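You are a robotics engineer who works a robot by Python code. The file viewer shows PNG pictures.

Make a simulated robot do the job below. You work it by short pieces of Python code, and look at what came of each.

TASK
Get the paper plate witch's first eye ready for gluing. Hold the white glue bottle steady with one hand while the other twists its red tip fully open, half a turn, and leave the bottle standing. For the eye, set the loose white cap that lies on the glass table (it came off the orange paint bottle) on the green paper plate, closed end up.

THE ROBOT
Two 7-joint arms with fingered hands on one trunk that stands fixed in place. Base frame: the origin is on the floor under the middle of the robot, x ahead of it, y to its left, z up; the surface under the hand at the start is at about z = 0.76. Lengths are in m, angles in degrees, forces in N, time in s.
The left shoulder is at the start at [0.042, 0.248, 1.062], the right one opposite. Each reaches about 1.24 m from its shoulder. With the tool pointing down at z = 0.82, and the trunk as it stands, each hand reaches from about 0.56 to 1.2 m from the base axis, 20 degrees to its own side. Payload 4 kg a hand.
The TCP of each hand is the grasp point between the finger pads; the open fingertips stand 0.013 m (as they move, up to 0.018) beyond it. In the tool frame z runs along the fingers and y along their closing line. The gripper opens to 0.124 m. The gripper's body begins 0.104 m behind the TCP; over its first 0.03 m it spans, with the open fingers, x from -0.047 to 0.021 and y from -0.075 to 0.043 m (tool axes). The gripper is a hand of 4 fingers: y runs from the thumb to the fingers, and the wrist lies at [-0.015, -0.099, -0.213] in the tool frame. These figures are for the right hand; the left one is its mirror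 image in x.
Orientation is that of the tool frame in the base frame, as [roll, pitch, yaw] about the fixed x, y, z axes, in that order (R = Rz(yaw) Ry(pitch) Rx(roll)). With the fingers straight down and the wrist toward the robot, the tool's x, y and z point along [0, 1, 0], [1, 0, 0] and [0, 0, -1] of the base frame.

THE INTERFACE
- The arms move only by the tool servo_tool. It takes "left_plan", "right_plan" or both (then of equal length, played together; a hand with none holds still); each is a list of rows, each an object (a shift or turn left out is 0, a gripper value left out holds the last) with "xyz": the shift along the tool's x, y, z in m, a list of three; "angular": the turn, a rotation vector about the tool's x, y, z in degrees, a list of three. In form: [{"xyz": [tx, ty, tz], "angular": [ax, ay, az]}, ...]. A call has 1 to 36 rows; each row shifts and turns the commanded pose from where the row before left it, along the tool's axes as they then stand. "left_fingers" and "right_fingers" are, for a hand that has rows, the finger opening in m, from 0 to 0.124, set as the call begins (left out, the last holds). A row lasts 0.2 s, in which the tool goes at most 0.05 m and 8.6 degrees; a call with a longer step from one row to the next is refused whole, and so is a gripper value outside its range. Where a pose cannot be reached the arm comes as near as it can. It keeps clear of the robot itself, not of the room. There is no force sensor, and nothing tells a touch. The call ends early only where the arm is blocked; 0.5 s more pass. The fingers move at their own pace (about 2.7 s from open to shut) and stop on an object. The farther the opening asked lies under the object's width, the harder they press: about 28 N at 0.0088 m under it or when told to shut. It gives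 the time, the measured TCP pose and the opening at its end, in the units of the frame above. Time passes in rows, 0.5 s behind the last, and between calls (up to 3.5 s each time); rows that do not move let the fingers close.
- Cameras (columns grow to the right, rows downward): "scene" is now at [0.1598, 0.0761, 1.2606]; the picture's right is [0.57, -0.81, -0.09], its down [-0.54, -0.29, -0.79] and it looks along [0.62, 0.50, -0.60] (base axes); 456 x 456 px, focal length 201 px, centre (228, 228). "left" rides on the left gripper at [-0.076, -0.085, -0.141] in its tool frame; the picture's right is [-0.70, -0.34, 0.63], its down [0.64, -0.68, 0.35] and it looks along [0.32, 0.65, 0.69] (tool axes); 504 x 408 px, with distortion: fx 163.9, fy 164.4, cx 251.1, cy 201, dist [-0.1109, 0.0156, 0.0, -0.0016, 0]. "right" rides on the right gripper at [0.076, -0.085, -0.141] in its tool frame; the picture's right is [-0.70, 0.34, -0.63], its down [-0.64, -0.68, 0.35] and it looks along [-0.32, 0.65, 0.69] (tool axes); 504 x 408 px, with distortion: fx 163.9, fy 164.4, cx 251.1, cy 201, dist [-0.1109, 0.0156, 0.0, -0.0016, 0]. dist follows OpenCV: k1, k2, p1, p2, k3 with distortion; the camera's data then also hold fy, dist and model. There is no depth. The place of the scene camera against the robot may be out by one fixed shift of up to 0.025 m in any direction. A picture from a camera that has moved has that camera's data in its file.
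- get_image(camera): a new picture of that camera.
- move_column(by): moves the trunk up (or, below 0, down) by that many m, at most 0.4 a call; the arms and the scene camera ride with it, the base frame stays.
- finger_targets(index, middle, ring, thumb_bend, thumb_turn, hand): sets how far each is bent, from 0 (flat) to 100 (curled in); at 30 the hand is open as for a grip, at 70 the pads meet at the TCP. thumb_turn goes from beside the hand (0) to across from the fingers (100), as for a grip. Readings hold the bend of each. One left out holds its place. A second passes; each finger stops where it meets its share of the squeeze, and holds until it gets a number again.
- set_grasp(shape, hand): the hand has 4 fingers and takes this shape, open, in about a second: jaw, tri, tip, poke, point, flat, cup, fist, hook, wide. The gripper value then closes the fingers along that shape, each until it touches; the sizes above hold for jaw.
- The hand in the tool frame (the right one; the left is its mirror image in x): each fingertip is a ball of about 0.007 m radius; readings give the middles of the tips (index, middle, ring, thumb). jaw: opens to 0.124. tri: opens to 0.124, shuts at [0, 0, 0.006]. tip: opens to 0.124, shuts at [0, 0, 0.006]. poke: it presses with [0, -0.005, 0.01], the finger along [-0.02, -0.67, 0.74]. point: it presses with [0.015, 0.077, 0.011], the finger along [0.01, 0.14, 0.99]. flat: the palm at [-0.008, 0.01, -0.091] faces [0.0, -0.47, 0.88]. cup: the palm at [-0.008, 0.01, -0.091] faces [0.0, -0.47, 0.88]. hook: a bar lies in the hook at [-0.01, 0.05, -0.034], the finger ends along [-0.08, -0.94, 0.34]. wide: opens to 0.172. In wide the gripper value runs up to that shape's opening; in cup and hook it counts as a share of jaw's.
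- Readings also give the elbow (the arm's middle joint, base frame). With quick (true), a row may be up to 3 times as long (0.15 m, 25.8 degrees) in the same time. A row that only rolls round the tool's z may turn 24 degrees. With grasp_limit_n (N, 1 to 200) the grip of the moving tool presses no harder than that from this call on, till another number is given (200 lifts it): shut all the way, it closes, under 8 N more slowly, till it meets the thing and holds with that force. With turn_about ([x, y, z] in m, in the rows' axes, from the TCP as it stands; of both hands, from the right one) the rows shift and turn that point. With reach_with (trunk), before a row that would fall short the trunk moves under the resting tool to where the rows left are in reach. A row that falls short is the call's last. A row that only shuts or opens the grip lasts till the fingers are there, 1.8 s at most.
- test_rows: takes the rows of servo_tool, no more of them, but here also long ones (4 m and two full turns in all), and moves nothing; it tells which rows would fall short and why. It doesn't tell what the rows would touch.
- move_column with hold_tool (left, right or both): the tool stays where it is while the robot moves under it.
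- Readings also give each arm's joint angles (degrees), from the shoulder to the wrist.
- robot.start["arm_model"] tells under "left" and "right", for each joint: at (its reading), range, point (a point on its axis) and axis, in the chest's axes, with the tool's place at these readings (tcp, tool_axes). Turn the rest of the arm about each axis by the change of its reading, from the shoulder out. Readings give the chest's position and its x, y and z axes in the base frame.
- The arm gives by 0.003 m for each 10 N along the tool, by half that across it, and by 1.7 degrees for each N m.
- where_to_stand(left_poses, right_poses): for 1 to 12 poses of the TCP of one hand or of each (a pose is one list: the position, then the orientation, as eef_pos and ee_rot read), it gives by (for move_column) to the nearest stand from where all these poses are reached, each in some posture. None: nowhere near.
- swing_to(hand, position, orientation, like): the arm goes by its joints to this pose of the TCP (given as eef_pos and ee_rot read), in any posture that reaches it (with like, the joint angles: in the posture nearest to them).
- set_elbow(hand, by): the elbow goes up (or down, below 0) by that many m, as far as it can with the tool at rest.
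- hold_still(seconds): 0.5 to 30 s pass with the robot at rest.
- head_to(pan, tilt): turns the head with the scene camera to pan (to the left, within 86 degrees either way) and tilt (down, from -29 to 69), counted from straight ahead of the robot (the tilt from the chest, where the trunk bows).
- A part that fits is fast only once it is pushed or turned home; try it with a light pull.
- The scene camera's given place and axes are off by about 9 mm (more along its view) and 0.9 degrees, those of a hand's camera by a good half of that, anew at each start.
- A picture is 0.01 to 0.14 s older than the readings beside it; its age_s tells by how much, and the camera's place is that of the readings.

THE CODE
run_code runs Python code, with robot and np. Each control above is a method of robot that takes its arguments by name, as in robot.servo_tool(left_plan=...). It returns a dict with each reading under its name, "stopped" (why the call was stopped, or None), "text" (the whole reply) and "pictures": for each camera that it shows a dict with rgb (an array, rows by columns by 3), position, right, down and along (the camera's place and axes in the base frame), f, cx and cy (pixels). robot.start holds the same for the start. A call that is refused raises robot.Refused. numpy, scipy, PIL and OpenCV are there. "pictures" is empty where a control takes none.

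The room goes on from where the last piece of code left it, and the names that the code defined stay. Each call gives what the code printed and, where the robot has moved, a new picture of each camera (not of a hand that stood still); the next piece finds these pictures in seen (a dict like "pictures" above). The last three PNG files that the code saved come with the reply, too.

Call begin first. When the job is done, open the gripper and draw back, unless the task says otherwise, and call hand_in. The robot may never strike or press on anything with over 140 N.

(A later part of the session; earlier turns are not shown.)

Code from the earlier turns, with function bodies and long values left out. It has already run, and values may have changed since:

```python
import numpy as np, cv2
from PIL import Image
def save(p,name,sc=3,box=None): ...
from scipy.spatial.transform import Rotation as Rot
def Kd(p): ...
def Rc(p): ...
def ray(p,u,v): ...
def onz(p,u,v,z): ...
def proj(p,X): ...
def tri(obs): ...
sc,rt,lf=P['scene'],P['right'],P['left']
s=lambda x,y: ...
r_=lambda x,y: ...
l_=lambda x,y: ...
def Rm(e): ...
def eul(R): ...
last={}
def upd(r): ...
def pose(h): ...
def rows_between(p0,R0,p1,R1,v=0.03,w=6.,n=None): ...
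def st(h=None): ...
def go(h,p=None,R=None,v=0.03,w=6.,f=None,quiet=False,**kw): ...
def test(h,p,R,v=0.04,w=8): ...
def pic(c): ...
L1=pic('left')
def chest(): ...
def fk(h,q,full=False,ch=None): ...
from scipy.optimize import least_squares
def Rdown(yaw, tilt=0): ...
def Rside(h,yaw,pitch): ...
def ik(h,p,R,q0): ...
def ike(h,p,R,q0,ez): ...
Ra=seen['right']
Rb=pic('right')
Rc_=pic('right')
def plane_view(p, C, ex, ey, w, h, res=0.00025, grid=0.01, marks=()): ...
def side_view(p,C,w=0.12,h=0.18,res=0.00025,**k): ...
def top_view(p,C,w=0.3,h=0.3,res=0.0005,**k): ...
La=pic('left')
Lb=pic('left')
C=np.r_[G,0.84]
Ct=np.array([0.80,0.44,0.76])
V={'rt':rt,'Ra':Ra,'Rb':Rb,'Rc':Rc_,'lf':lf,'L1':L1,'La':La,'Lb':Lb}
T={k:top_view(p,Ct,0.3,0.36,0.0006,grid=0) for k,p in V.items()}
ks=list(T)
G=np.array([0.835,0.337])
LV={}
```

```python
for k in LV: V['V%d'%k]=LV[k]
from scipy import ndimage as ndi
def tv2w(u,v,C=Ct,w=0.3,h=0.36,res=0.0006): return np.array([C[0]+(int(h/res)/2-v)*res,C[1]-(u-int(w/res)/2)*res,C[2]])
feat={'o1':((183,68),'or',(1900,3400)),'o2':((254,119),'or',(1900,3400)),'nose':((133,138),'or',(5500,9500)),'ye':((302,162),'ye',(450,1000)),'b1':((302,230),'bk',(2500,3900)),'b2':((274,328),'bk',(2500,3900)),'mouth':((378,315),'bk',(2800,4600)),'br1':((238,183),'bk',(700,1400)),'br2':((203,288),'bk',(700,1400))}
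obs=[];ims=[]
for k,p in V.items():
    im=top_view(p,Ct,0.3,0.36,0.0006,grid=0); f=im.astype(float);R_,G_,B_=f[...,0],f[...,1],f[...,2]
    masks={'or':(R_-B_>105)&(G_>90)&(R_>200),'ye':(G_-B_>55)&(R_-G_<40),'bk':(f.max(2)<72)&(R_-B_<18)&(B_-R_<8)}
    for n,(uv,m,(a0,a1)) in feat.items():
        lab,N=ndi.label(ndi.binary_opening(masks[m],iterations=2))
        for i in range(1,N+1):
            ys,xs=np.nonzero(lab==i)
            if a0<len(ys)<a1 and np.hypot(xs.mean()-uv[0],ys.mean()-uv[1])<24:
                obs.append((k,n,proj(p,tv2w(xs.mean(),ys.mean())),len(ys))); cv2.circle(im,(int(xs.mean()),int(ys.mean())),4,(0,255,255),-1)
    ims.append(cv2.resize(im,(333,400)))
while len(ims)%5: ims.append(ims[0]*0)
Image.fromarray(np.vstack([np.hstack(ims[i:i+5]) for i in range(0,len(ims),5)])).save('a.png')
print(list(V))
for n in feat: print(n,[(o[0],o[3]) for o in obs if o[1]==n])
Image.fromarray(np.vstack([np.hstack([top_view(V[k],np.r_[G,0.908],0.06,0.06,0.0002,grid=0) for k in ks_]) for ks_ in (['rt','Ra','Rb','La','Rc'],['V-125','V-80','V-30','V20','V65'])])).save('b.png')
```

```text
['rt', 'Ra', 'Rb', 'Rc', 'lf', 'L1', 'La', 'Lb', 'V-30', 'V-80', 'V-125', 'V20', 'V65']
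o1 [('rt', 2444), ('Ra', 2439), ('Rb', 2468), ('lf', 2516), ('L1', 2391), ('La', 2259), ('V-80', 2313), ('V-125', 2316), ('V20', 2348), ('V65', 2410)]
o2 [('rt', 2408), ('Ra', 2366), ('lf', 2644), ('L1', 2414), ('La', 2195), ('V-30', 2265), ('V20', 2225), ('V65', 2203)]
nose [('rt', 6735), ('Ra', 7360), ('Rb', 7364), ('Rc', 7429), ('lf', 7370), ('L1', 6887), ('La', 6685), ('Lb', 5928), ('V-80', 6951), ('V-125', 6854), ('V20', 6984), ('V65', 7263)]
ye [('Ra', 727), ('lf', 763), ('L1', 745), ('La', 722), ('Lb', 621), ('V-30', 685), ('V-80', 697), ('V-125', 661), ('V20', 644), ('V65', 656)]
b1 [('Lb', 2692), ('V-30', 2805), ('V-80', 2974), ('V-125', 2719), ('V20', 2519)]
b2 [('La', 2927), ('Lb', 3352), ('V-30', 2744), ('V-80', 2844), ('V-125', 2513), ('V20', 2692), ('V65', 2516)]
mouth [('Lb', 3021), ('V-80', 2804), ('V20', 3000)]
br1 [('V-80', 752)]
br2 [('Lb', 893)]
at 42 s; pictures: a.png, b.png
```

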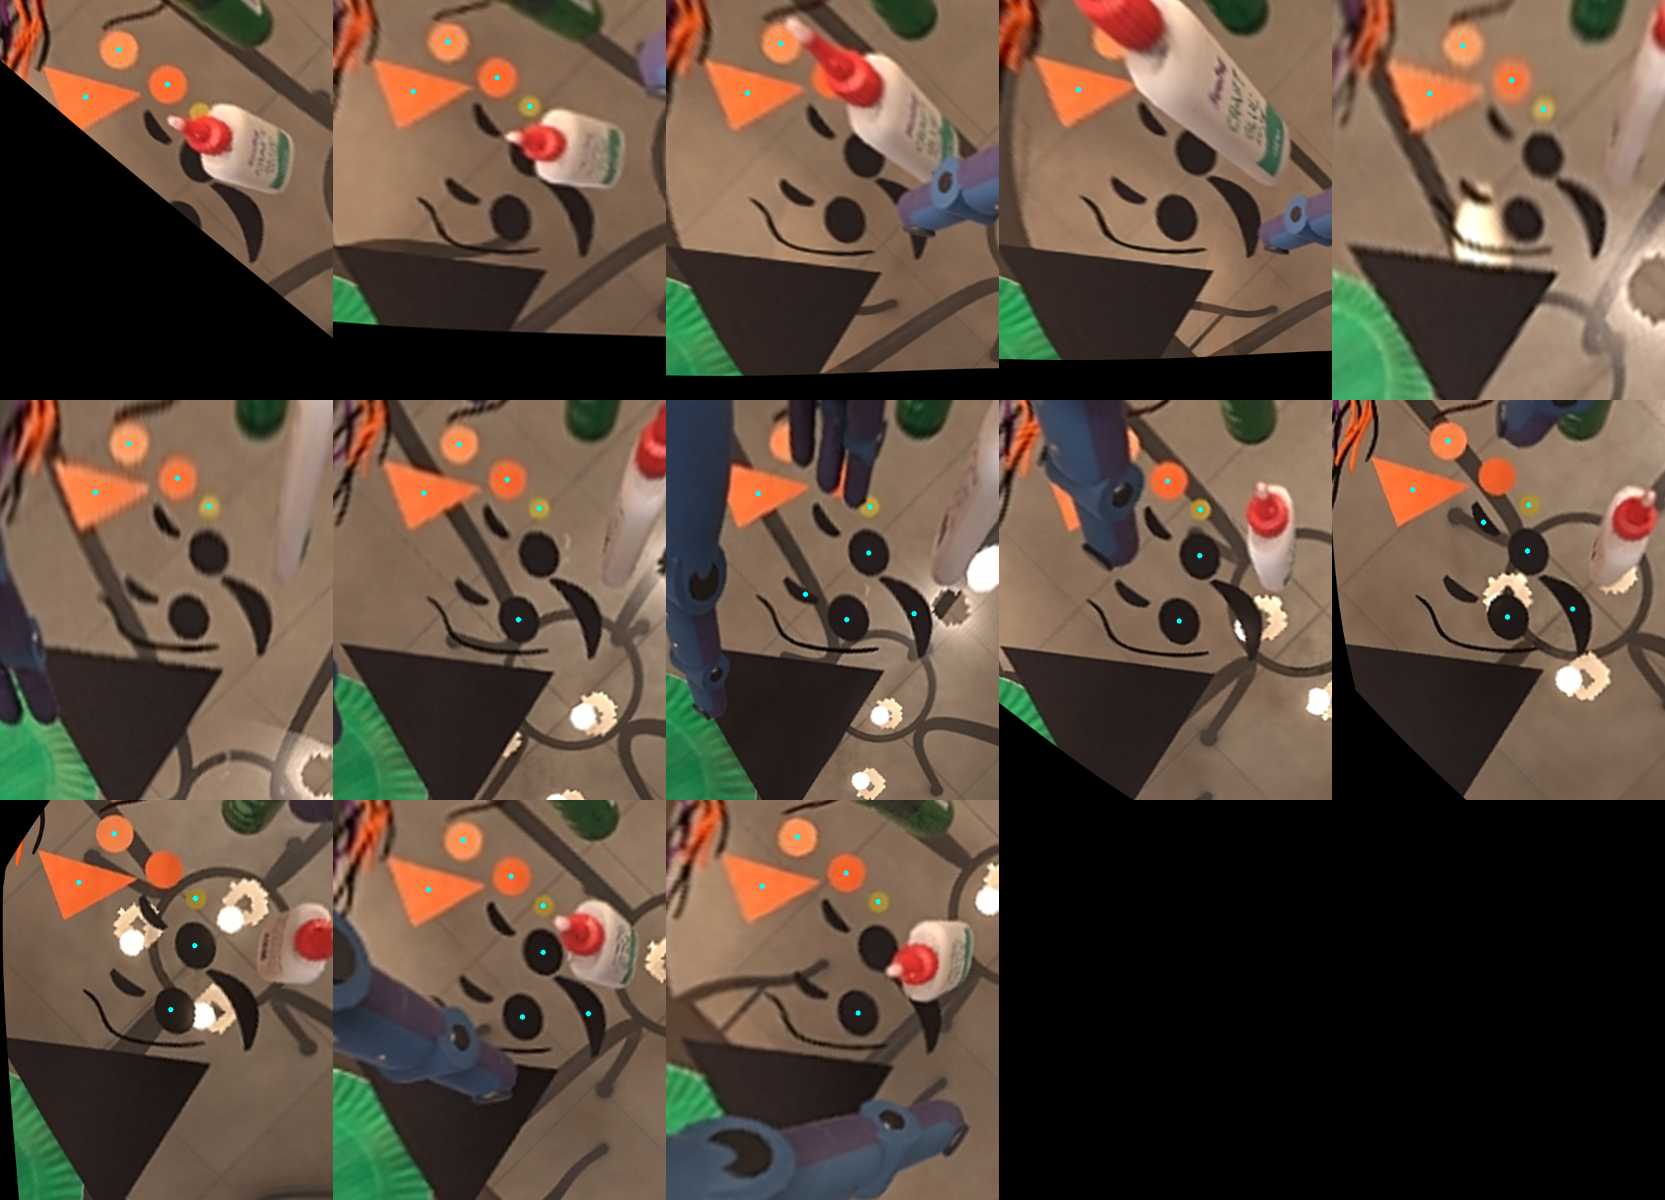

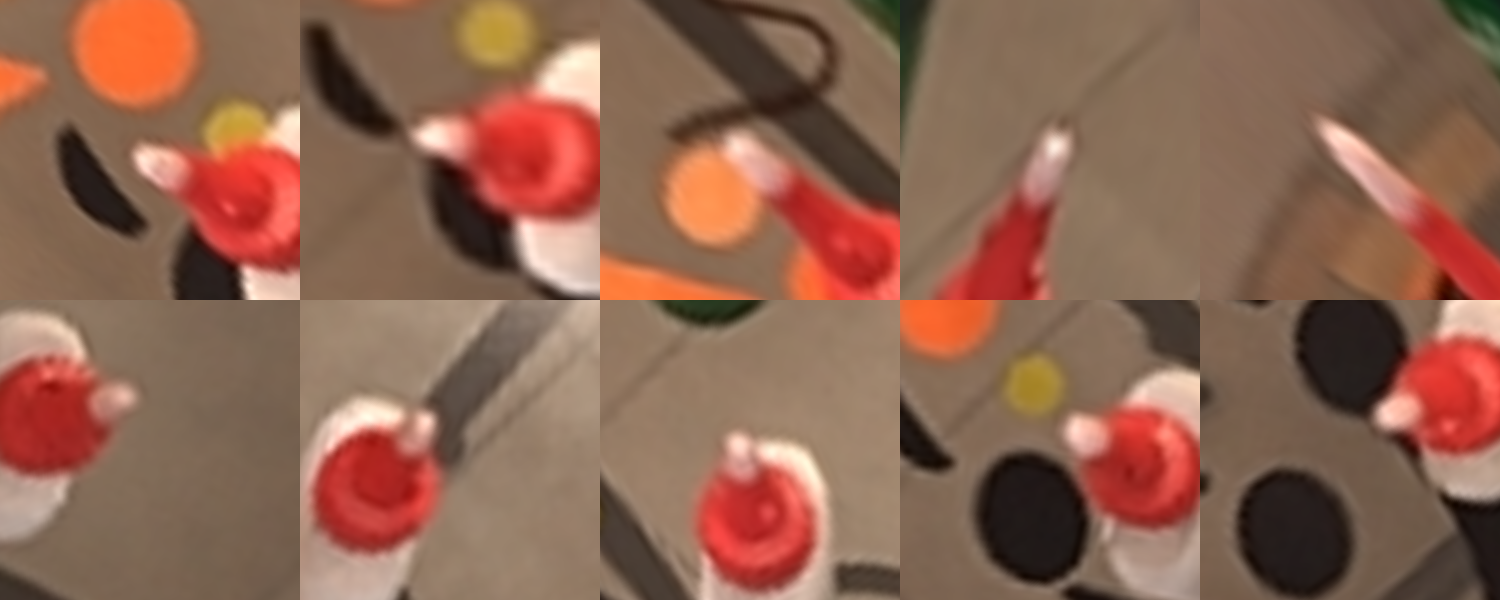

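```python
bad={('rt','nose'),('Lb','nose'),('Lb','ye'),('V-125','b2'),('Rb','o1'),('Lb','b2'),('La','b2'),('Rc','nose')}
O=[(k,n,uv) for k,n,uv,_ in obs if (k,n) not in bad and n in('o1','o2','nose','ye','b1','b2')]
# manual picks in the 333x400 top views: hat tip, black disc 2
man={'hat':{'Ra':(546-333,270),'Rb':(881-666,272),'Rc':(1213-999,271),'lf':(1558-1332,272),'L1':(222,670-400),'La':(553-333,672-400),'Lb':(884-666,671-400),'V-30':(1214-999,674-400),'V-80':(1541-1332,670-400),'V-125':(210,1064-800),'V20':(559-333,1069-800),'V65':(892-666,1067-800)},
'b2':{'Ra':(511-333,217.5),'Rb':(845-666,219.5),'Rc':(1177-999,217.5),'L1':(188.5,617-400)}}
for n,d in man.items():
    for k,(u,v) in d.items(): O.append((k,n,proj(V[k],tv2w((u+.5)*1.5015-.5,(v+.5)*1.5-.5))))
tipv={'rt':(158,167),'Ra':(443-300,138),'Rb':(755-600,160),'La':(1048-900,162),'Rc':(1365-1200,168),'V-125':(112,100),'V-80':(417-300,133),'V-30':(740-600,157),'V20':(1087-900,136),'V65':(1399-1200,113)}
for k,(u,v) in tipv.items(): O.append((k,'tip',proj(V[k],tv2w(u,v,np.r_[G,0.908],0.06,0.06,0.0002))))
def blob(p,uv,rad=14,thr=215):
    u,v=int(uv[0]),int(uv[1]);sub=p['rgb'][v-rad:v+rad+1,u-rad:u+rad+1].astype(float).min(2)
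    lab,N=ndi.label(sub>thr);i=lab[rad,rad]
    if i==0: return None
    ys,xs=np.nonzero(lab==i);return np.array([xs.mean()+u-rad,ys.mean()+v-rad])
O+=[('L1','cap',np.array([358.2,268.5])),('lf','cap',np.array([382.4,219.6]))]
names=sorted({o[1] for o in O});flat=[n for n in names if n not in('tip','cap')]
hand_of=lambda k:'right' if k in('rt','Ra','Rb','Rc') else 'left'
def corr(p,x):
    R=Rc(p);R2=R@Rot.from_rotvec(x[3:]).as_matrix();q=dict(p);q['position']=p['position']+R@x[:3];q['right'],q['down'],q['along']=R2.T;return q
X0={n:tri([(V[k],*uv) for k,m,uv in O if m==n])[0] for n in names}
vk=list(V)
def unpack(x):
    cal={'left':x[:6],'right':x[6:12]};zt=x[12];X={n:x[13+3*i:16+3*i] for i,n in enumerate(names)};e=x[13+3*len(names):].reshape(-1,6)
    return cal,zt,X,e
def res(x):
    cal,zt,X,e=unpack(x);Vc={k:corr(V[k],cal[hand_of(k)]+e[i]) for i,k in enumerate(vk)}
    r=[(proj(Vc[k],X[n])-uv)/0.3 for k,n,uv in O]
    r+=[[(X[n][2]-zt)/0.0003 for n in flat],x[[0,1,2,6,7,8]]/0.003,x[[3,4,5,9,10,11]]/np.radians(.35),(e[:,:3]/0.0005).ravel(),(e[:,3:]/np.radians(.12)).ravel()]
    return np.concatenate(r)
x0=np.r_[np.zeros(12),0.76,np.concatenate([X0[n] for n in names]),np.zeros(6*len(vk))]
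sol=least_squares(res,x0,loss='soft_l1',x_scale=0.001)
CAL,zt,X,e=unpack(sol.x);sd=np.sqrt(np.diag(np.linalg.inv(sol.jac.T@sol.jac)))
print({h:(c[:3],np.degrees(c[3:])) for h,c in CAL.items()},zt,sd[:13]);print(X)
print('rms px',np.sqrt(np.mean((sol.fun[:2*len(O)]*.3)**2)));print(e.round(4))
```

```text
{'left': (array([-0.001 , -0.0033,  0.0055]), array([-0.0684, -0.5263,  0.0653])), 'right': (array([ 0.0016, -0.0044,  0.0049]), array([-0.2162,  0.4261,  0.3444]))} 0.7621070892170344 [0.0017 0.001  0.0017 0.0021 0.0022 0.002  0.0015 0.002  0.0017 0.0027 0.0035 0.0026 0.0025]
{'b1': array([0.8477, 0.4065, 0.7621]), 'b2': array([0.7893, 0.4242, 0.7621]), 'cap': array([0.448 , 0.447 , 0.7747]), 'hat': array([0.7419, 0.3929, 0.7621]), 'nose': array([0.9029, 0.5095, 0.7622]), 'o1': array([0.9468, 0.4783, 0.7621]), 'o2': array([0.915 , 0.4347, 0.7621]), 'tip': array([0.8433, 0.3362, 0.9038]), 'ye': array([0.8891, 0.4058, 0.7621])}
rms px 0.14466405937389157
[[ 0.     -0.0001  0.      0.0003 -0.0003  0.0003]
 [ 0.0001  0.0001 -0.0001 -0.0016  0.0011 -0.0016]
 [-0.0001 -0.0002  0.0001  0.0017  0.0001  0.001 ]
 [-0.      0.0001  0.     -0.0008 -0.0002  0.0006]
 [-0.0001 -0.      0.0001  0.0003 -0.0007  0.0001]
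 [-0.      0.     -0.0002 -0.0002 -0.0007 -0.0012]
 [ 0.      0.0001 -0.0001 -0.0009 -0.0003  0.0005]
 [-0.      0.     -0.      0.0002 -0.      0.0003]
 [ 0.     -0.0005  0.0001  0.0022  0.0005 -0.001 ]
 [-0.     -0.      0.     -0.0005 -0.001  -0.0004]
 [ 0.0001  0.0001  0.0001 -0.      0.0001  0.001 ]
 [-0.0002  0.0003 -0.     -0.0021  0.0001  0.0014]
 [ 0.     -0.0001  0.0001  0.0009  0.0014 -0.0004]]
at 42 s; pictures: none, as the robot has not moved
```

```python
VC={k:corr(V[k],CAL[hand_of(k)]+e[i]) for i,k in enumerate(vk)}
def cpic(h): return corr(pic(h),CAL[h])
G=X['tip'][:2].copy();ZT=0.762
C=np.r_[G,0.835]
kk=['Rc','Rb','rt','L1','La','Lb']
Image.fromarray(np.hstack([side_view(VC[k],C,0.08,0.18) for k in kk])).save('a.png')
for k in kk:
    d=C-VC[k]['position'];print(k,np.degrees(np.arctan2(d[1],d[0])).round(1),np.hypot(d[0],d[1]).round(3))
kk=['Ra','rt','V-125','V-80','V-30','V20','V65','Rc']
tv=[top_view(VC[k],np.r_[G,ZT+0.003],0.1,0.1,0.00025) for k in kk]
Image.fromarray(np.vstack([np.hstack(tv[:4]),np.hstack(tv[4:])])).save('b.png')
```

```text
Rc 46.1 0.217
Rb 47.7 0.222
rt 67.7 0.264
L1 -11.7 0.428
La -20.6 0.257
Lb -27.2 0.234
at 42 s; pictures: a.png, b.png
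```

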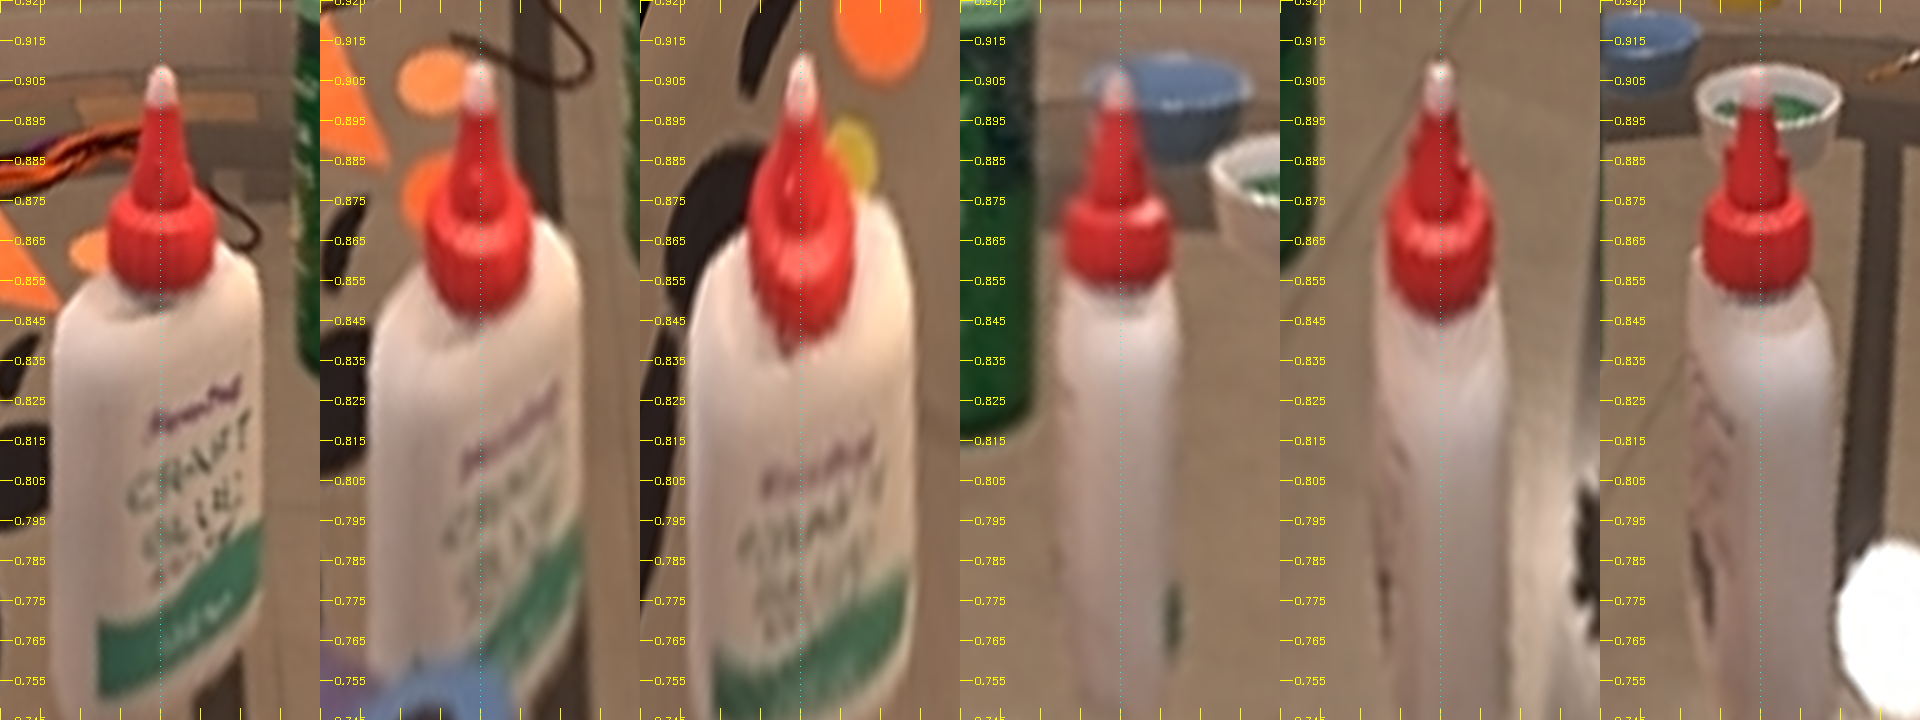

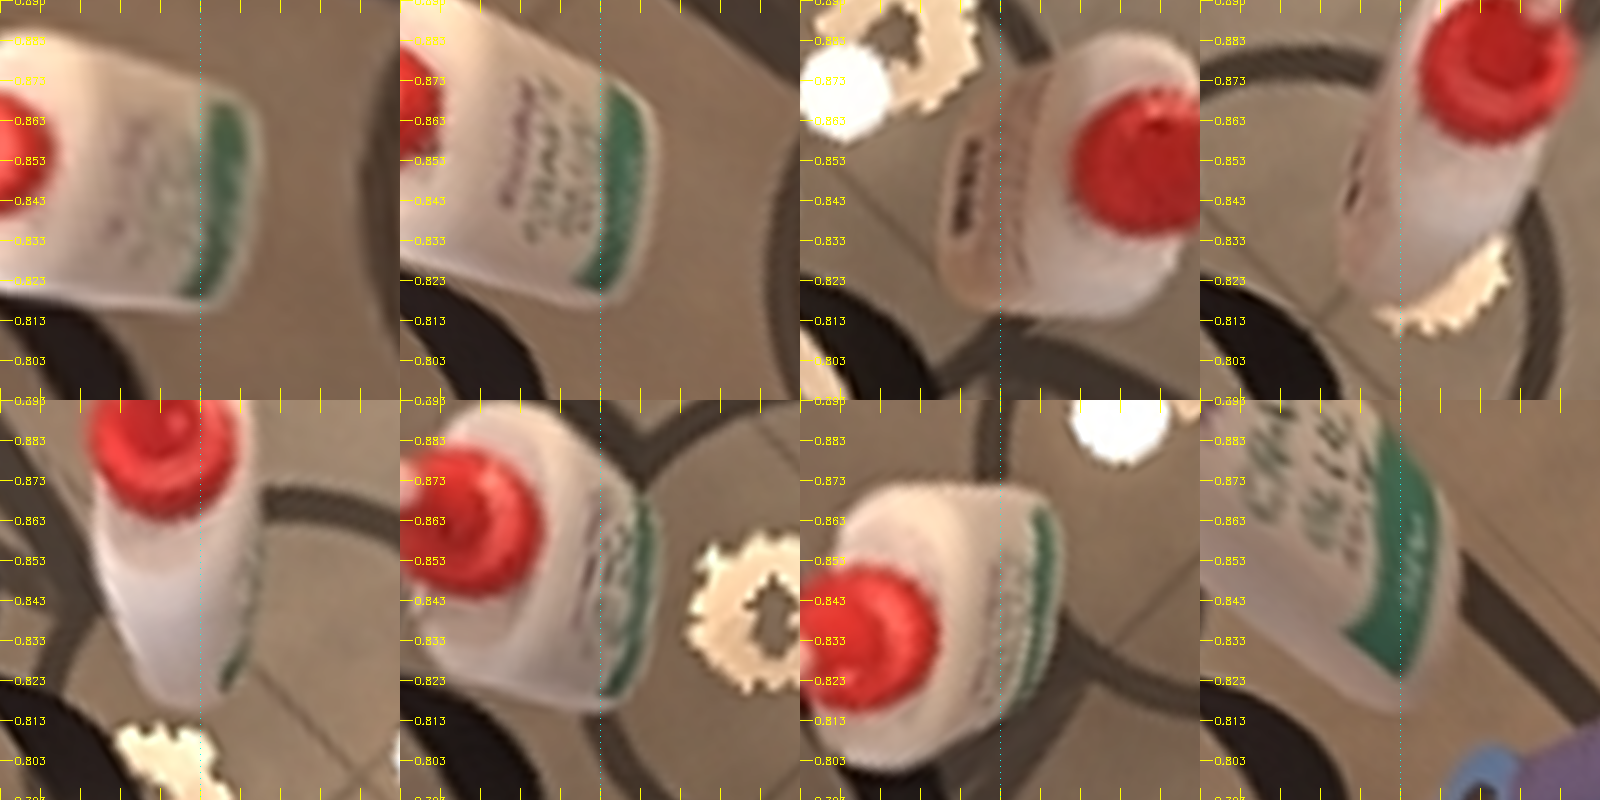

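```python
go('left',np.r_[G,1.02],Rdown(-30),w=8)
go('left',np.r_[G,1.02],Rdown(-115),w=8)
RH=Rside('right',80,20)
fw=np.array([np.cos(np.radians(80)),np.sin(np.radians(80)),0])
PH=np.r_[G,0.812]-fw*0.009
test('right',PH,RH)
go('right',PH-fw*0.07+[0,0,0.02],RH,v=0.015,w=4,f=0.10)
print(last['right_fingertips'])
```

```text
left [0.8434 0.3353 1.0166] [180.0, -0.3, 60.1] open 0.1238 q [72.7, 50.9, -60.1, 90.6, 74.2, -67.9, 5.3] elb [0.354, 0.6309, 1.1199]
  err [ 0.0001 -0.0009 -0.0034] [ 0.2599 -0.1498  0.1   ]
left [0.8417 0.3367 1.0214] [179.6, 0.2, -24.9] open 0.1238 q [77.9, 37.8, -58.8, 62.9, 107.8, -104.8, -85.5] elb [0.4393, 0.5424, 1.1338]
  err [-0.0016  0.0005  0.0014] [-0.2783  0.3501  0.1007]
every row is in reach
right fingertips at the last pose, as now bent (base frame): [[0.912, 0.323, 0.819], [0.911, 0.317, 0.803], [0.91, 0.306, 0.788], [0.775, 0.34, 0.812]]
right [0.8305 0.2572 0.8321] [179.9, -69.8, 80.1] open 0.0999 q [60.2, 14.7, -81.1, 80.1, -3.0, -25.1, 144.6] elb [0.4555, -0.3437, 0.9561]
  err [ 0.0009 -0.0012  0.0001] [-0.2029  0.0007  0.0061]
[[0.0077, 0.0566, 0.0051], [-0.0089, 0.0573, 0.0045], [-0.0255, 0.0591, -0.0001], [-0.0003, -0.057, 0.0033]]
at 50 s; pictures: scene, right, left
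```

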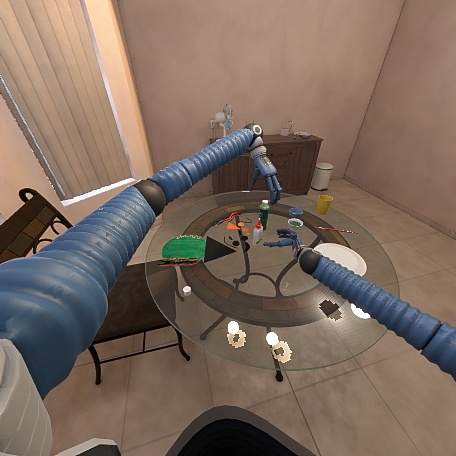

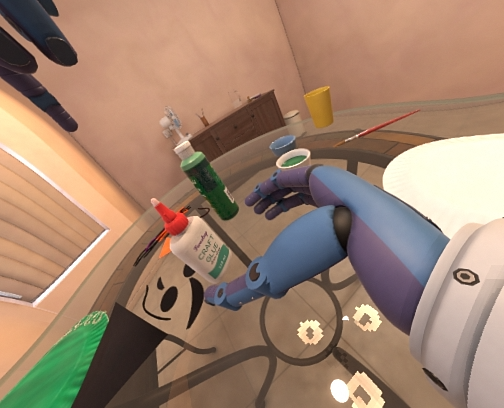

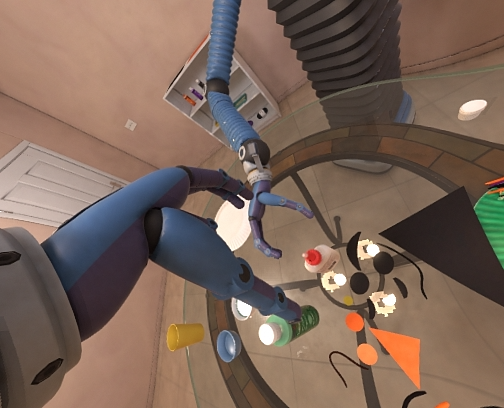

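```python
def tips(h):
    p,R=pose(h);return p+np.array(last[h+'_fingertips'])@R.T
PH=np.r_[G,0.813]-fw*0.004
go('right',PH-fw*0.04,RH,v=0.01,w=4,f=0.085)
go('right',PH,RH,v=0.008,w=4)
ax=np.array([np.cos(np.radians(-10)),np.sin(np.radians(-10)),0])
t=tips('right');print(last['right_fingertips']);print(np.c_[(t-np.r_[G,0])@ax,(t-np.r_[G,0])@fw,t[:,2]])
def mark(p,pts,sc=4,box=None,rad=0.007):
    im=p['rgb'];box=box or (0,0,im.shape[1],im.shape[0]);im=cv2.resize(im[box[1]:box[3],box[0]:box[2]],None,fx=sc,fy=sc,interpolation=cv2.INTER_CUBIC)
    for x in pts:
        d=x-p['position'];d/=np.linalg.norm(d);a=np.cross(d,[0.1,0.2,1]);a/=np.linalg.norm(a);b=np.cross(d,a)
        ring=np.array([x+rad*(np.cos(t)*a+np.sin(t)*b) for t in np.linspace(0,6.283,20)])
        uv=(proj(p,ring)-box[:2]+.5)*sc-.5;cv2.polylines(im,[uv.round().astype(np.int32)],True,(0,255,0),1)
    return im
Rp=cpic('right');Lp=cpic('left')
Image.fromarray(mark(Rp,list(t)+[X['tip']],5,(110,130,330,340))).save('a.png')
Image.fromarray(mark(Lp,list(t)+[X['tip']],7,(250,190,390,330))).save('b.png')
```

```text
right [0.8347 0.2931 0.8132] [179.9, -69.8, 80.0] open 0.0846 q [58.4, 10.2, -79.6, 74.9, -4.8, -24.0, 143.6] elb [0.4551, -0.3058, 0.9396]
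  err [-0.0009  0.0002  0.0002] [-0.2029  0.0009 -0.0939]
right [0.844  0.3315 0.8154] [179.9, -70.2, 80.0] open 0.0845 q [58.4, 5.5, -78.9, 69.5, -5.4, -22.8, 143.4] elb [0.4544, -0.2646, 0.94]
  err [ 0.0014 -0.0008  0.0024] [ 0.1911 -0.0683 -0.094 ]
[[0.0076, 0.0488, 0.0051], [-0.0092, 0.0505, 0.0053], [-0.0257, 0.0515, -0.0002], [-0.0005, -0.0499, 0.0036]]
[[ 0.0503  0.0028  0.8209]
 [ 0.052  -0.0027  0.805 ]
 [ 0.053  -0.0135  0.7913]
 [-0.0484 -0.0012  0.8137]]
at 53 s; pictures: scene, right, a.png, b.png
```

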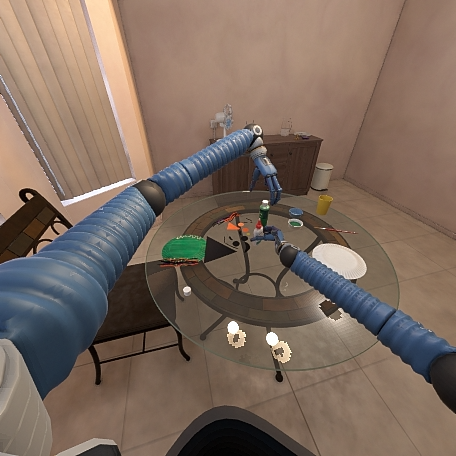

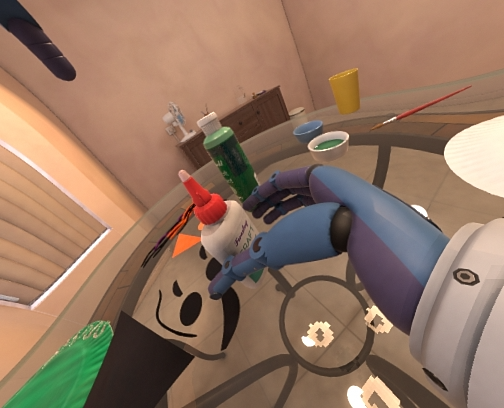

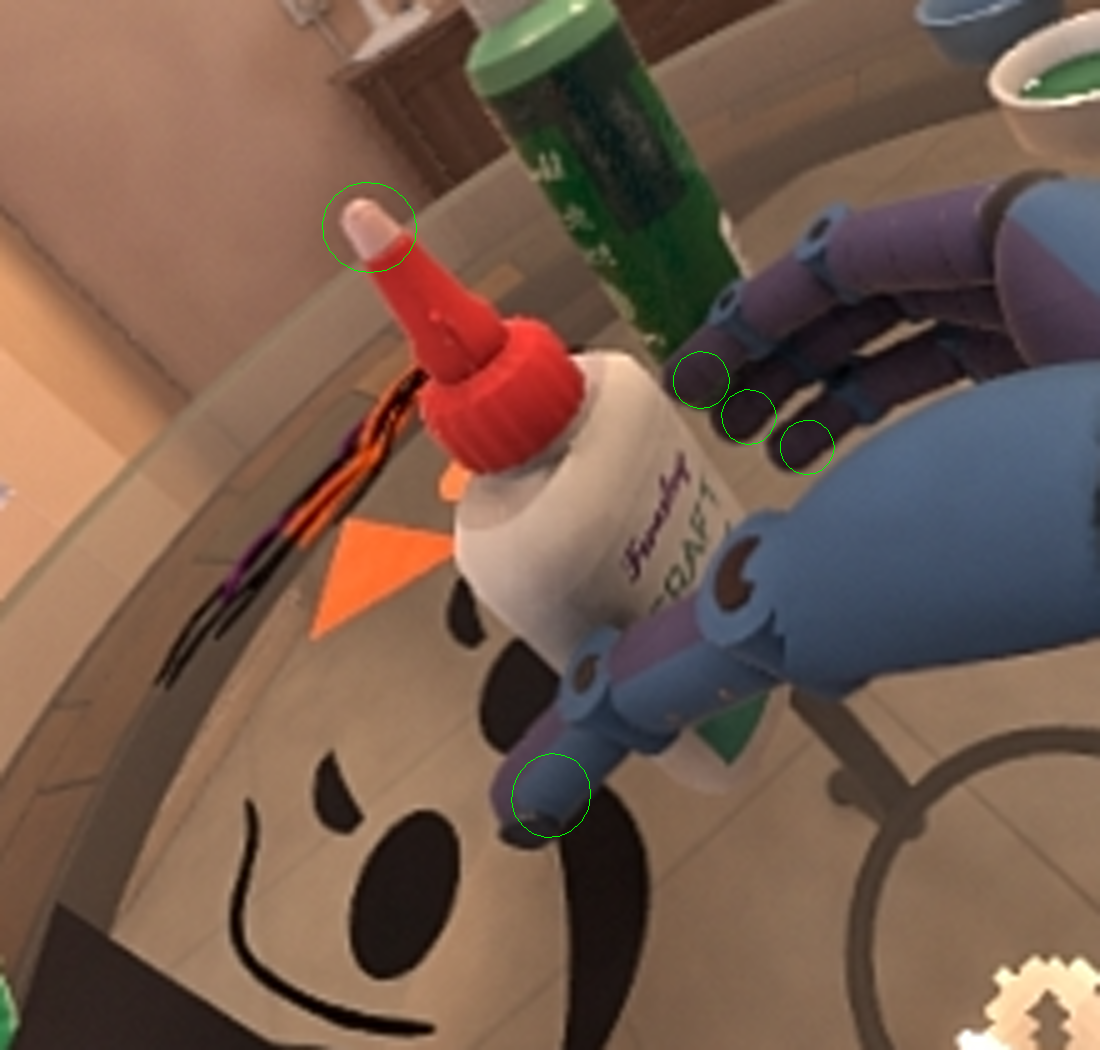

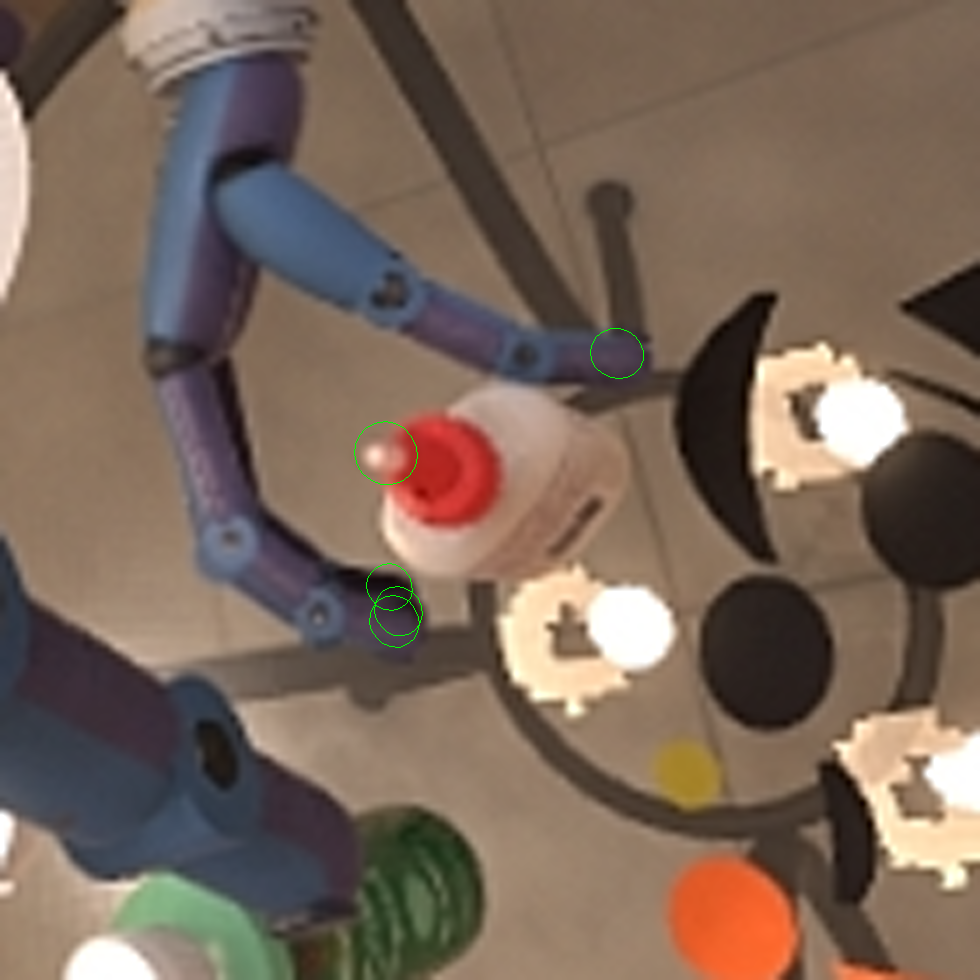

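```python
def sect(p,z,w=0.16,res=0.0002,Gc=None,pts=()):
    Gc=G if Gc is None else Gc
    im=plane_view(p,np.r_[Gc,z],ax,fw,w,w,res,grid=0);n=im.shape[0]/2
    th=np.linspace(0,6.283,80);e_=2/2.8
    xy=np.c_[0.028*np.sign(np.cos(th))*abs(np.cos(th))**e_,0.015*np.sign(np.sin(th))*abs(np.sin(th))**e_]
    cv2.polylines(im,[np.c_[n+xy[:,0]/res,n-xy[:,1]/res].round().astype(np.int32)],True,(0,255,255),1)
    for x in pts:
        d=x-np.r_[Gc,z];cv2.circle(im,(int(n+d@ax/res),int(n-d@fw/res)),int(0.007/res),(0,255,0),1)
    return im
a=sect(Lp,0.814,pts=tips('right'))
go('right',PH,RH,f=0.074)
print(last['right_fingertips'])
Lp=cpic('left')
Image.fromarray(np.hstack([a,sect(Lp,0.814,pts=tips('right'))])).save('a.png')
```

```text
right [0.8428 0.333  0.8112] [179.9, -70.2, 80.0] open 0.0738 q [58.1, 5.5, -78.7, 69.4, -5.6, -22.9, 143.3] elb [0.453, -0.2616, 0.9361]
  err [ 0.0002  0.0007 -0.0018] [ 0.1911 -0.0683 -0.094 ]
[[0.008, 0.0435, 0.0052], [-0.0097, 0.0446, 0.0056], [-0.0253, 0.0456, -0.0004], [-0.0004, -0.043, 0.0058]]
at 54 s; pictures: scene, right, a.png
```

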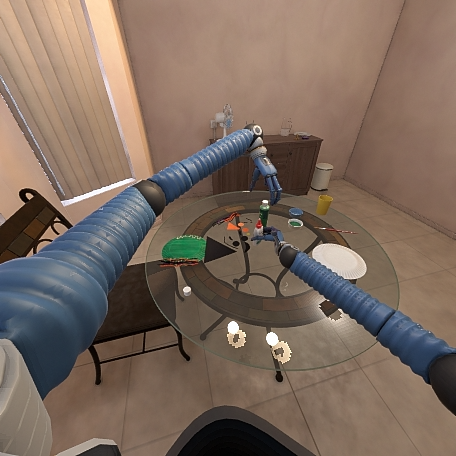

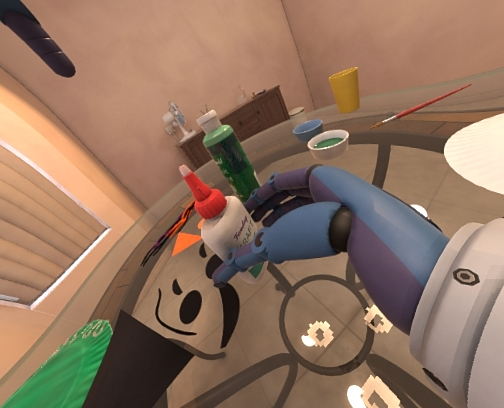

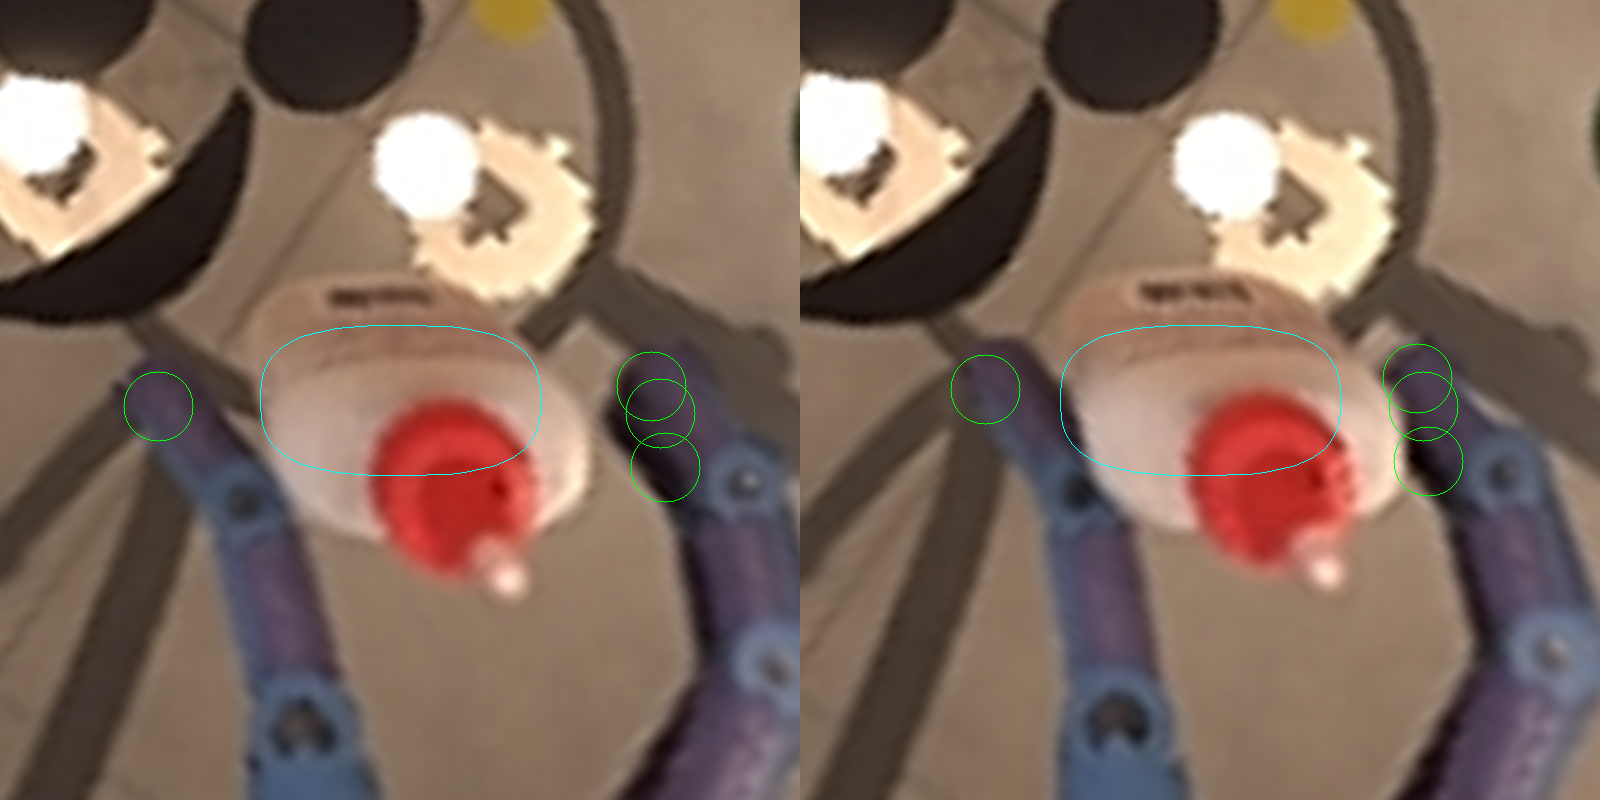

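```python
def hold(h,f=None,n=3,**kw):
    a={h+'_plan':[{'xyz':[0,0,0],'angular':[0,0,0]}]*n}
    if f is not None:a[h+'_fingers']=f
    return upd(robot.servo_tool(**a,**kw))
hold('right',0.106)
def collar_fit(ps,G0,zs=(0.856,0.874)):
    out=[]
    for p in ps: out.append(side_view(p,np.r_[G0,0.885],0.05,0.07,0.0001))
    return np.hstack(out)
Rp=cpic('right');Lp=cpic('left')
def whitetip(p,Xg,rad=0.008):
    # centroid of the pale end of the nozzle
    d=Xg-p['position'];d/=np.linalg.norm(d);a=np.cross(d,[0,0,1.]);a/=np.linalg.norm(a);b=np.cross(a,d)
    return plane_view(p,Xg,a,b,0.04,0.04,0.0001,grid=0),a,b
i1,a1,b1=whitetip(Rp,X['tip']);i2,a2,b2=whitetip(Lp,X['tip'])
for i in (i1,i2): i[200,::5]=255;i[::5,200]=255
Image.fromarray(np.hstack([i1,i2])).save('a.png');print(a1,b1,a2,b2)
Image.fromarray(sect(Lp,0.814,pts=tips('right'))).save('b.png')
```

```text
[ 0.6944 -0.7196  0.    ] [0.1408 0.1359 0.9807] [-0.9454 -0.326   0.    ] [ 0.2995 -0.8686  0.3948]
at 55 s; pictures: scene, right, a.png, b.png
```

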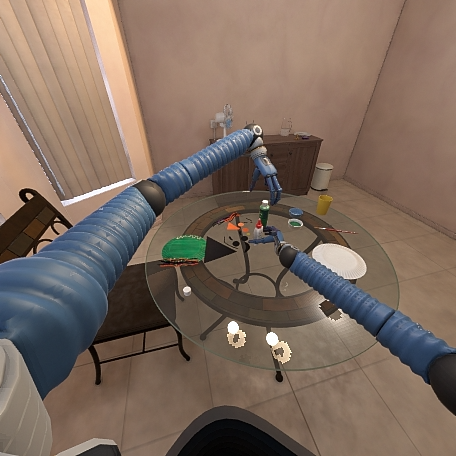

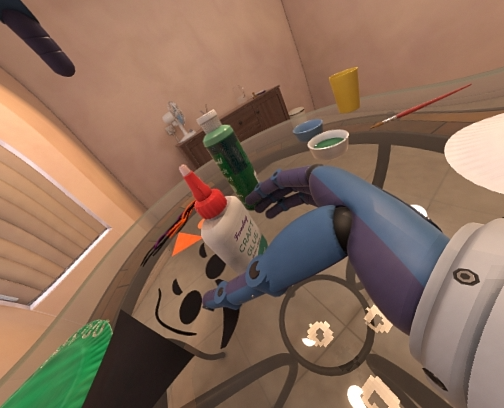

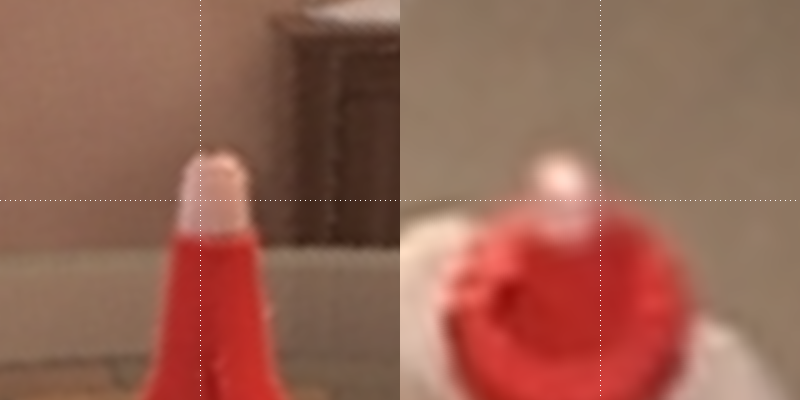

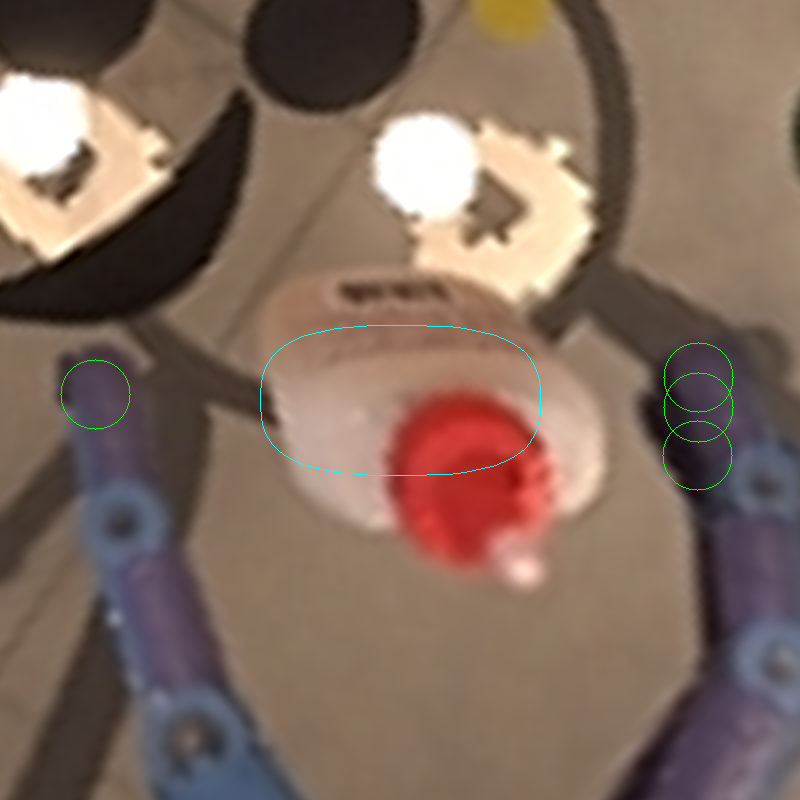

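```python
Xt,er=tri([(Rp,*proj(Rp,X['tip']+a1*0.0014+b1*0.0003)),(Lp,*proj(Lp,X['tip']-a2*0.0039+b2*0.0003))]);print(Xt,er)
G=Xt[:2].copy();byaw=-13
ax=np.array([np.cos(np.radians(byaw)),np.sin(np.radians(byaw)),0]);fw=np.array([-ax[1],ax[0],0])
RH=Rside('right',byaw+90-16,16)
PH=np.r_[G,0.811]-RH@np.array([0,0.009,-0.003])
go('right',PH,RH,v=0.004,w=3)
go('right',PH,RH)
ims=[sect(cpic('left'),0.812,0.13,pts=tips('right'))]
for f in (0.092,0.084):
    hold('right',f,grasp_limit_n=15);print(last['right_opening'],last['right_fingertips'])
    ims.append(sect(cpic('left'),0.812,0.13,pts=tips('right')))
Image.fromarray(np.hstack(ims)).save('a.png')
```

```text
[0.8469 0.3373 0.9036] [0.0003, 0.0003]
right [0.8404 0.3455 0.8109] [-179.7, -73.9, 61.1] open 0.1062 q [48.0, -0.7, -68.2, 71.2, -25.8, -41.1, 151.8] elb [0.4037, -0.2078, 0.8714]
  err [-0.      0.0013  0.0007] [-0.0474  0.121   0.3883]
right [0.8396 0.344  0.8108] [179.4, -74.3, 61.7] open 0.1062 q [47.6, -0.7, -67.9, 71.3, -27.0, -41.4, 152.4] elb [0.3997, -0.2049, 0.8701]
  err [-0.0008 -0.0002  0.0006] [ 0.1847 -0.2876  0.1228]
0.0922 [[0.0083, 0.0534, 0.0046], [-0.0093, 0.0529, 0.0044], [-0.0257, 0.0539, -0.0006], [-0.0003, -0.0534, 0.0047]]
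0.085 [[0.0078, 0.0491, 0.0048], [-0.0086, 0.0507, 0.0047], [-0.0253, 0.0494, -0.0003], [-0.0008, -0.0504, 0.0042]]
at 61 s; pictures: scene, right, a.png
```

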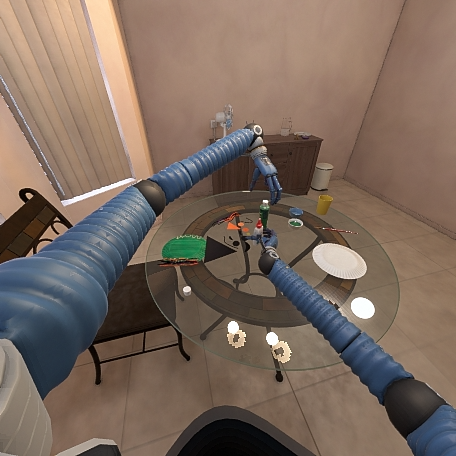

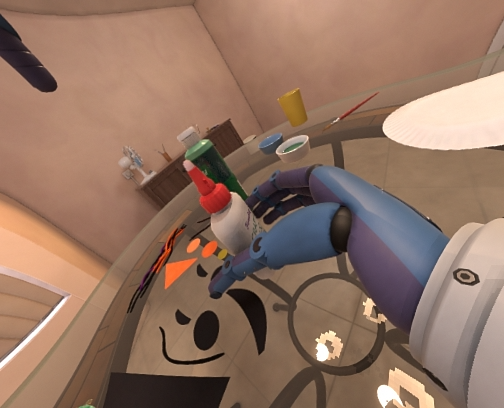

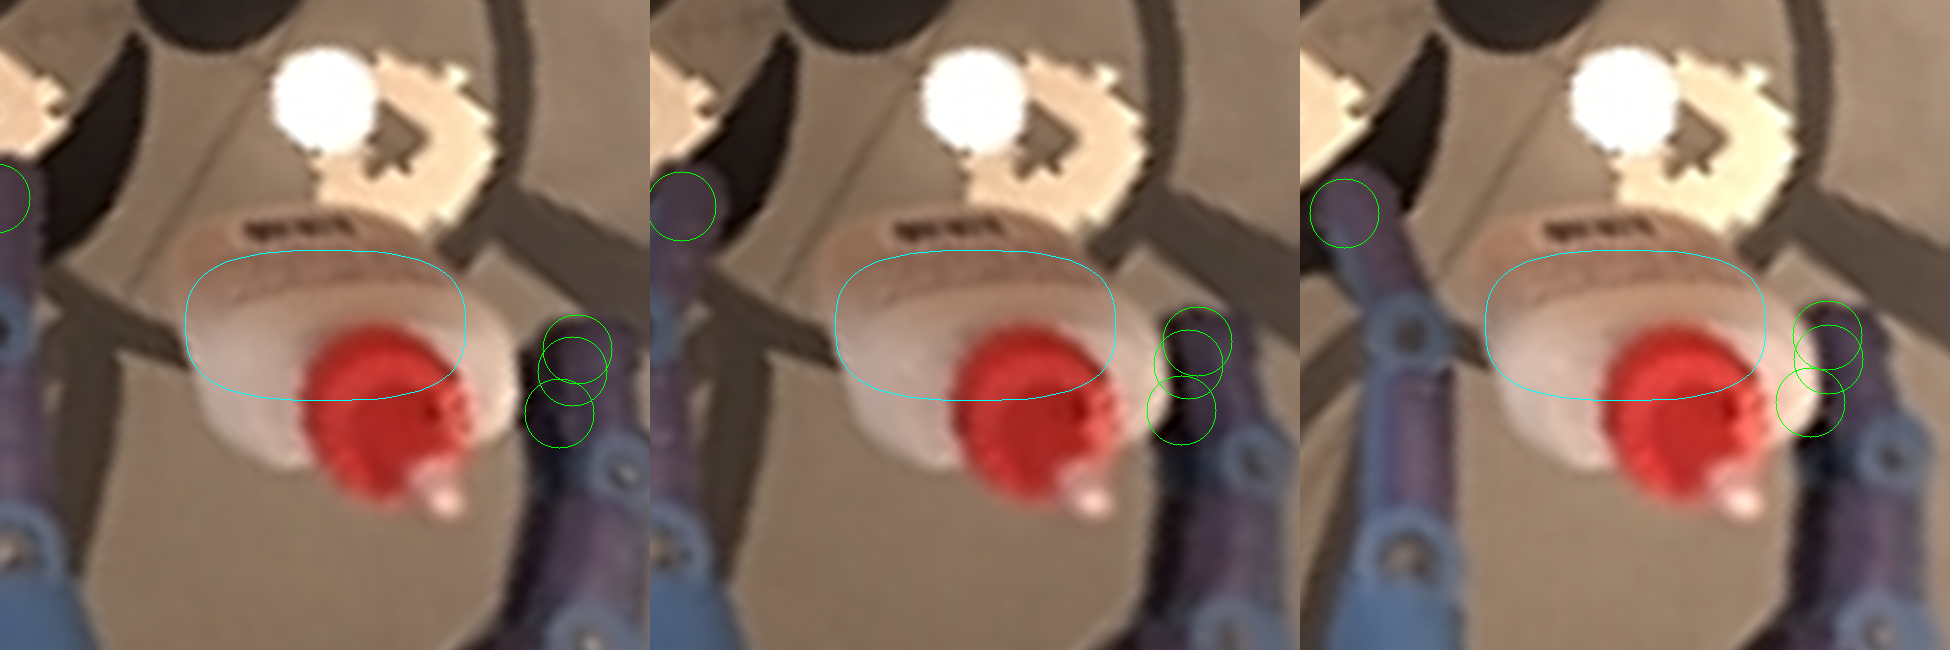

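```python
PH=PH+fw*0.006
go('right',PH,RH,v=0.003)
ims=[sect(cpic('left'),0.812,0.13,pts=tips('right'))]
for f in (0.074,0.055):
    hold('right',f,n=5,grasp_limit_n=15);print(last['right_opening'],last['right_fingertips'],last['right_bend'])
    ims.append(sect(cpic('left'),0.812,0.13,pts=tips('right')))
Image.fromarray(np.hstack(ims)).save('a.png');st('right')
Rp=cpic('right');Image.fromarray(side_view(Rp,np.r_[G,0.85],0.14,0.16,0.0002)).save('b.png')
```

```text
right [0.8417 0.3496 0.8102] [-179.2, -73.8, 60.1] open 0.085 q [49.1, -1.1, -69.9, 70.1, -25.9, -41.9, 153.9] elb [0.4075, -0.2023, 0.8782]
  err [-0.0001 -0.0004  0.    ] [-0.0651  0.2915 -0.1314]
0.0751 [[0.0078, 0.0443, 0.0047], [-0.0098, 0.0439, 0.0049], [-0.0254, 0.0449, 0.0005], [-0.0003, -0.0455, 0.0053]] [46.0, 46.0, 46.0, 46.0, 100.0]
0.0611 [[0.0082, 0.0371, 0.0049], [-0.0091, 0.0405, 0.0051], [-0.026, 0.0422, 0.0009], [0.0001, -0.0353, 0.0074]] [51.0, 49.0, 48.0, 51.0, 100.0]
right [0.8416 0.3496 0.8107] [-179.8, -73.7, 60.8] open 0.0611 q [49.1, -1.1, -69.9, 70.1, -26.0, -41.9, 153.9] elb [0.4075, -0.2023, 0.8782]
at 66 s; pictures: scene, right, a.png, b.png
```

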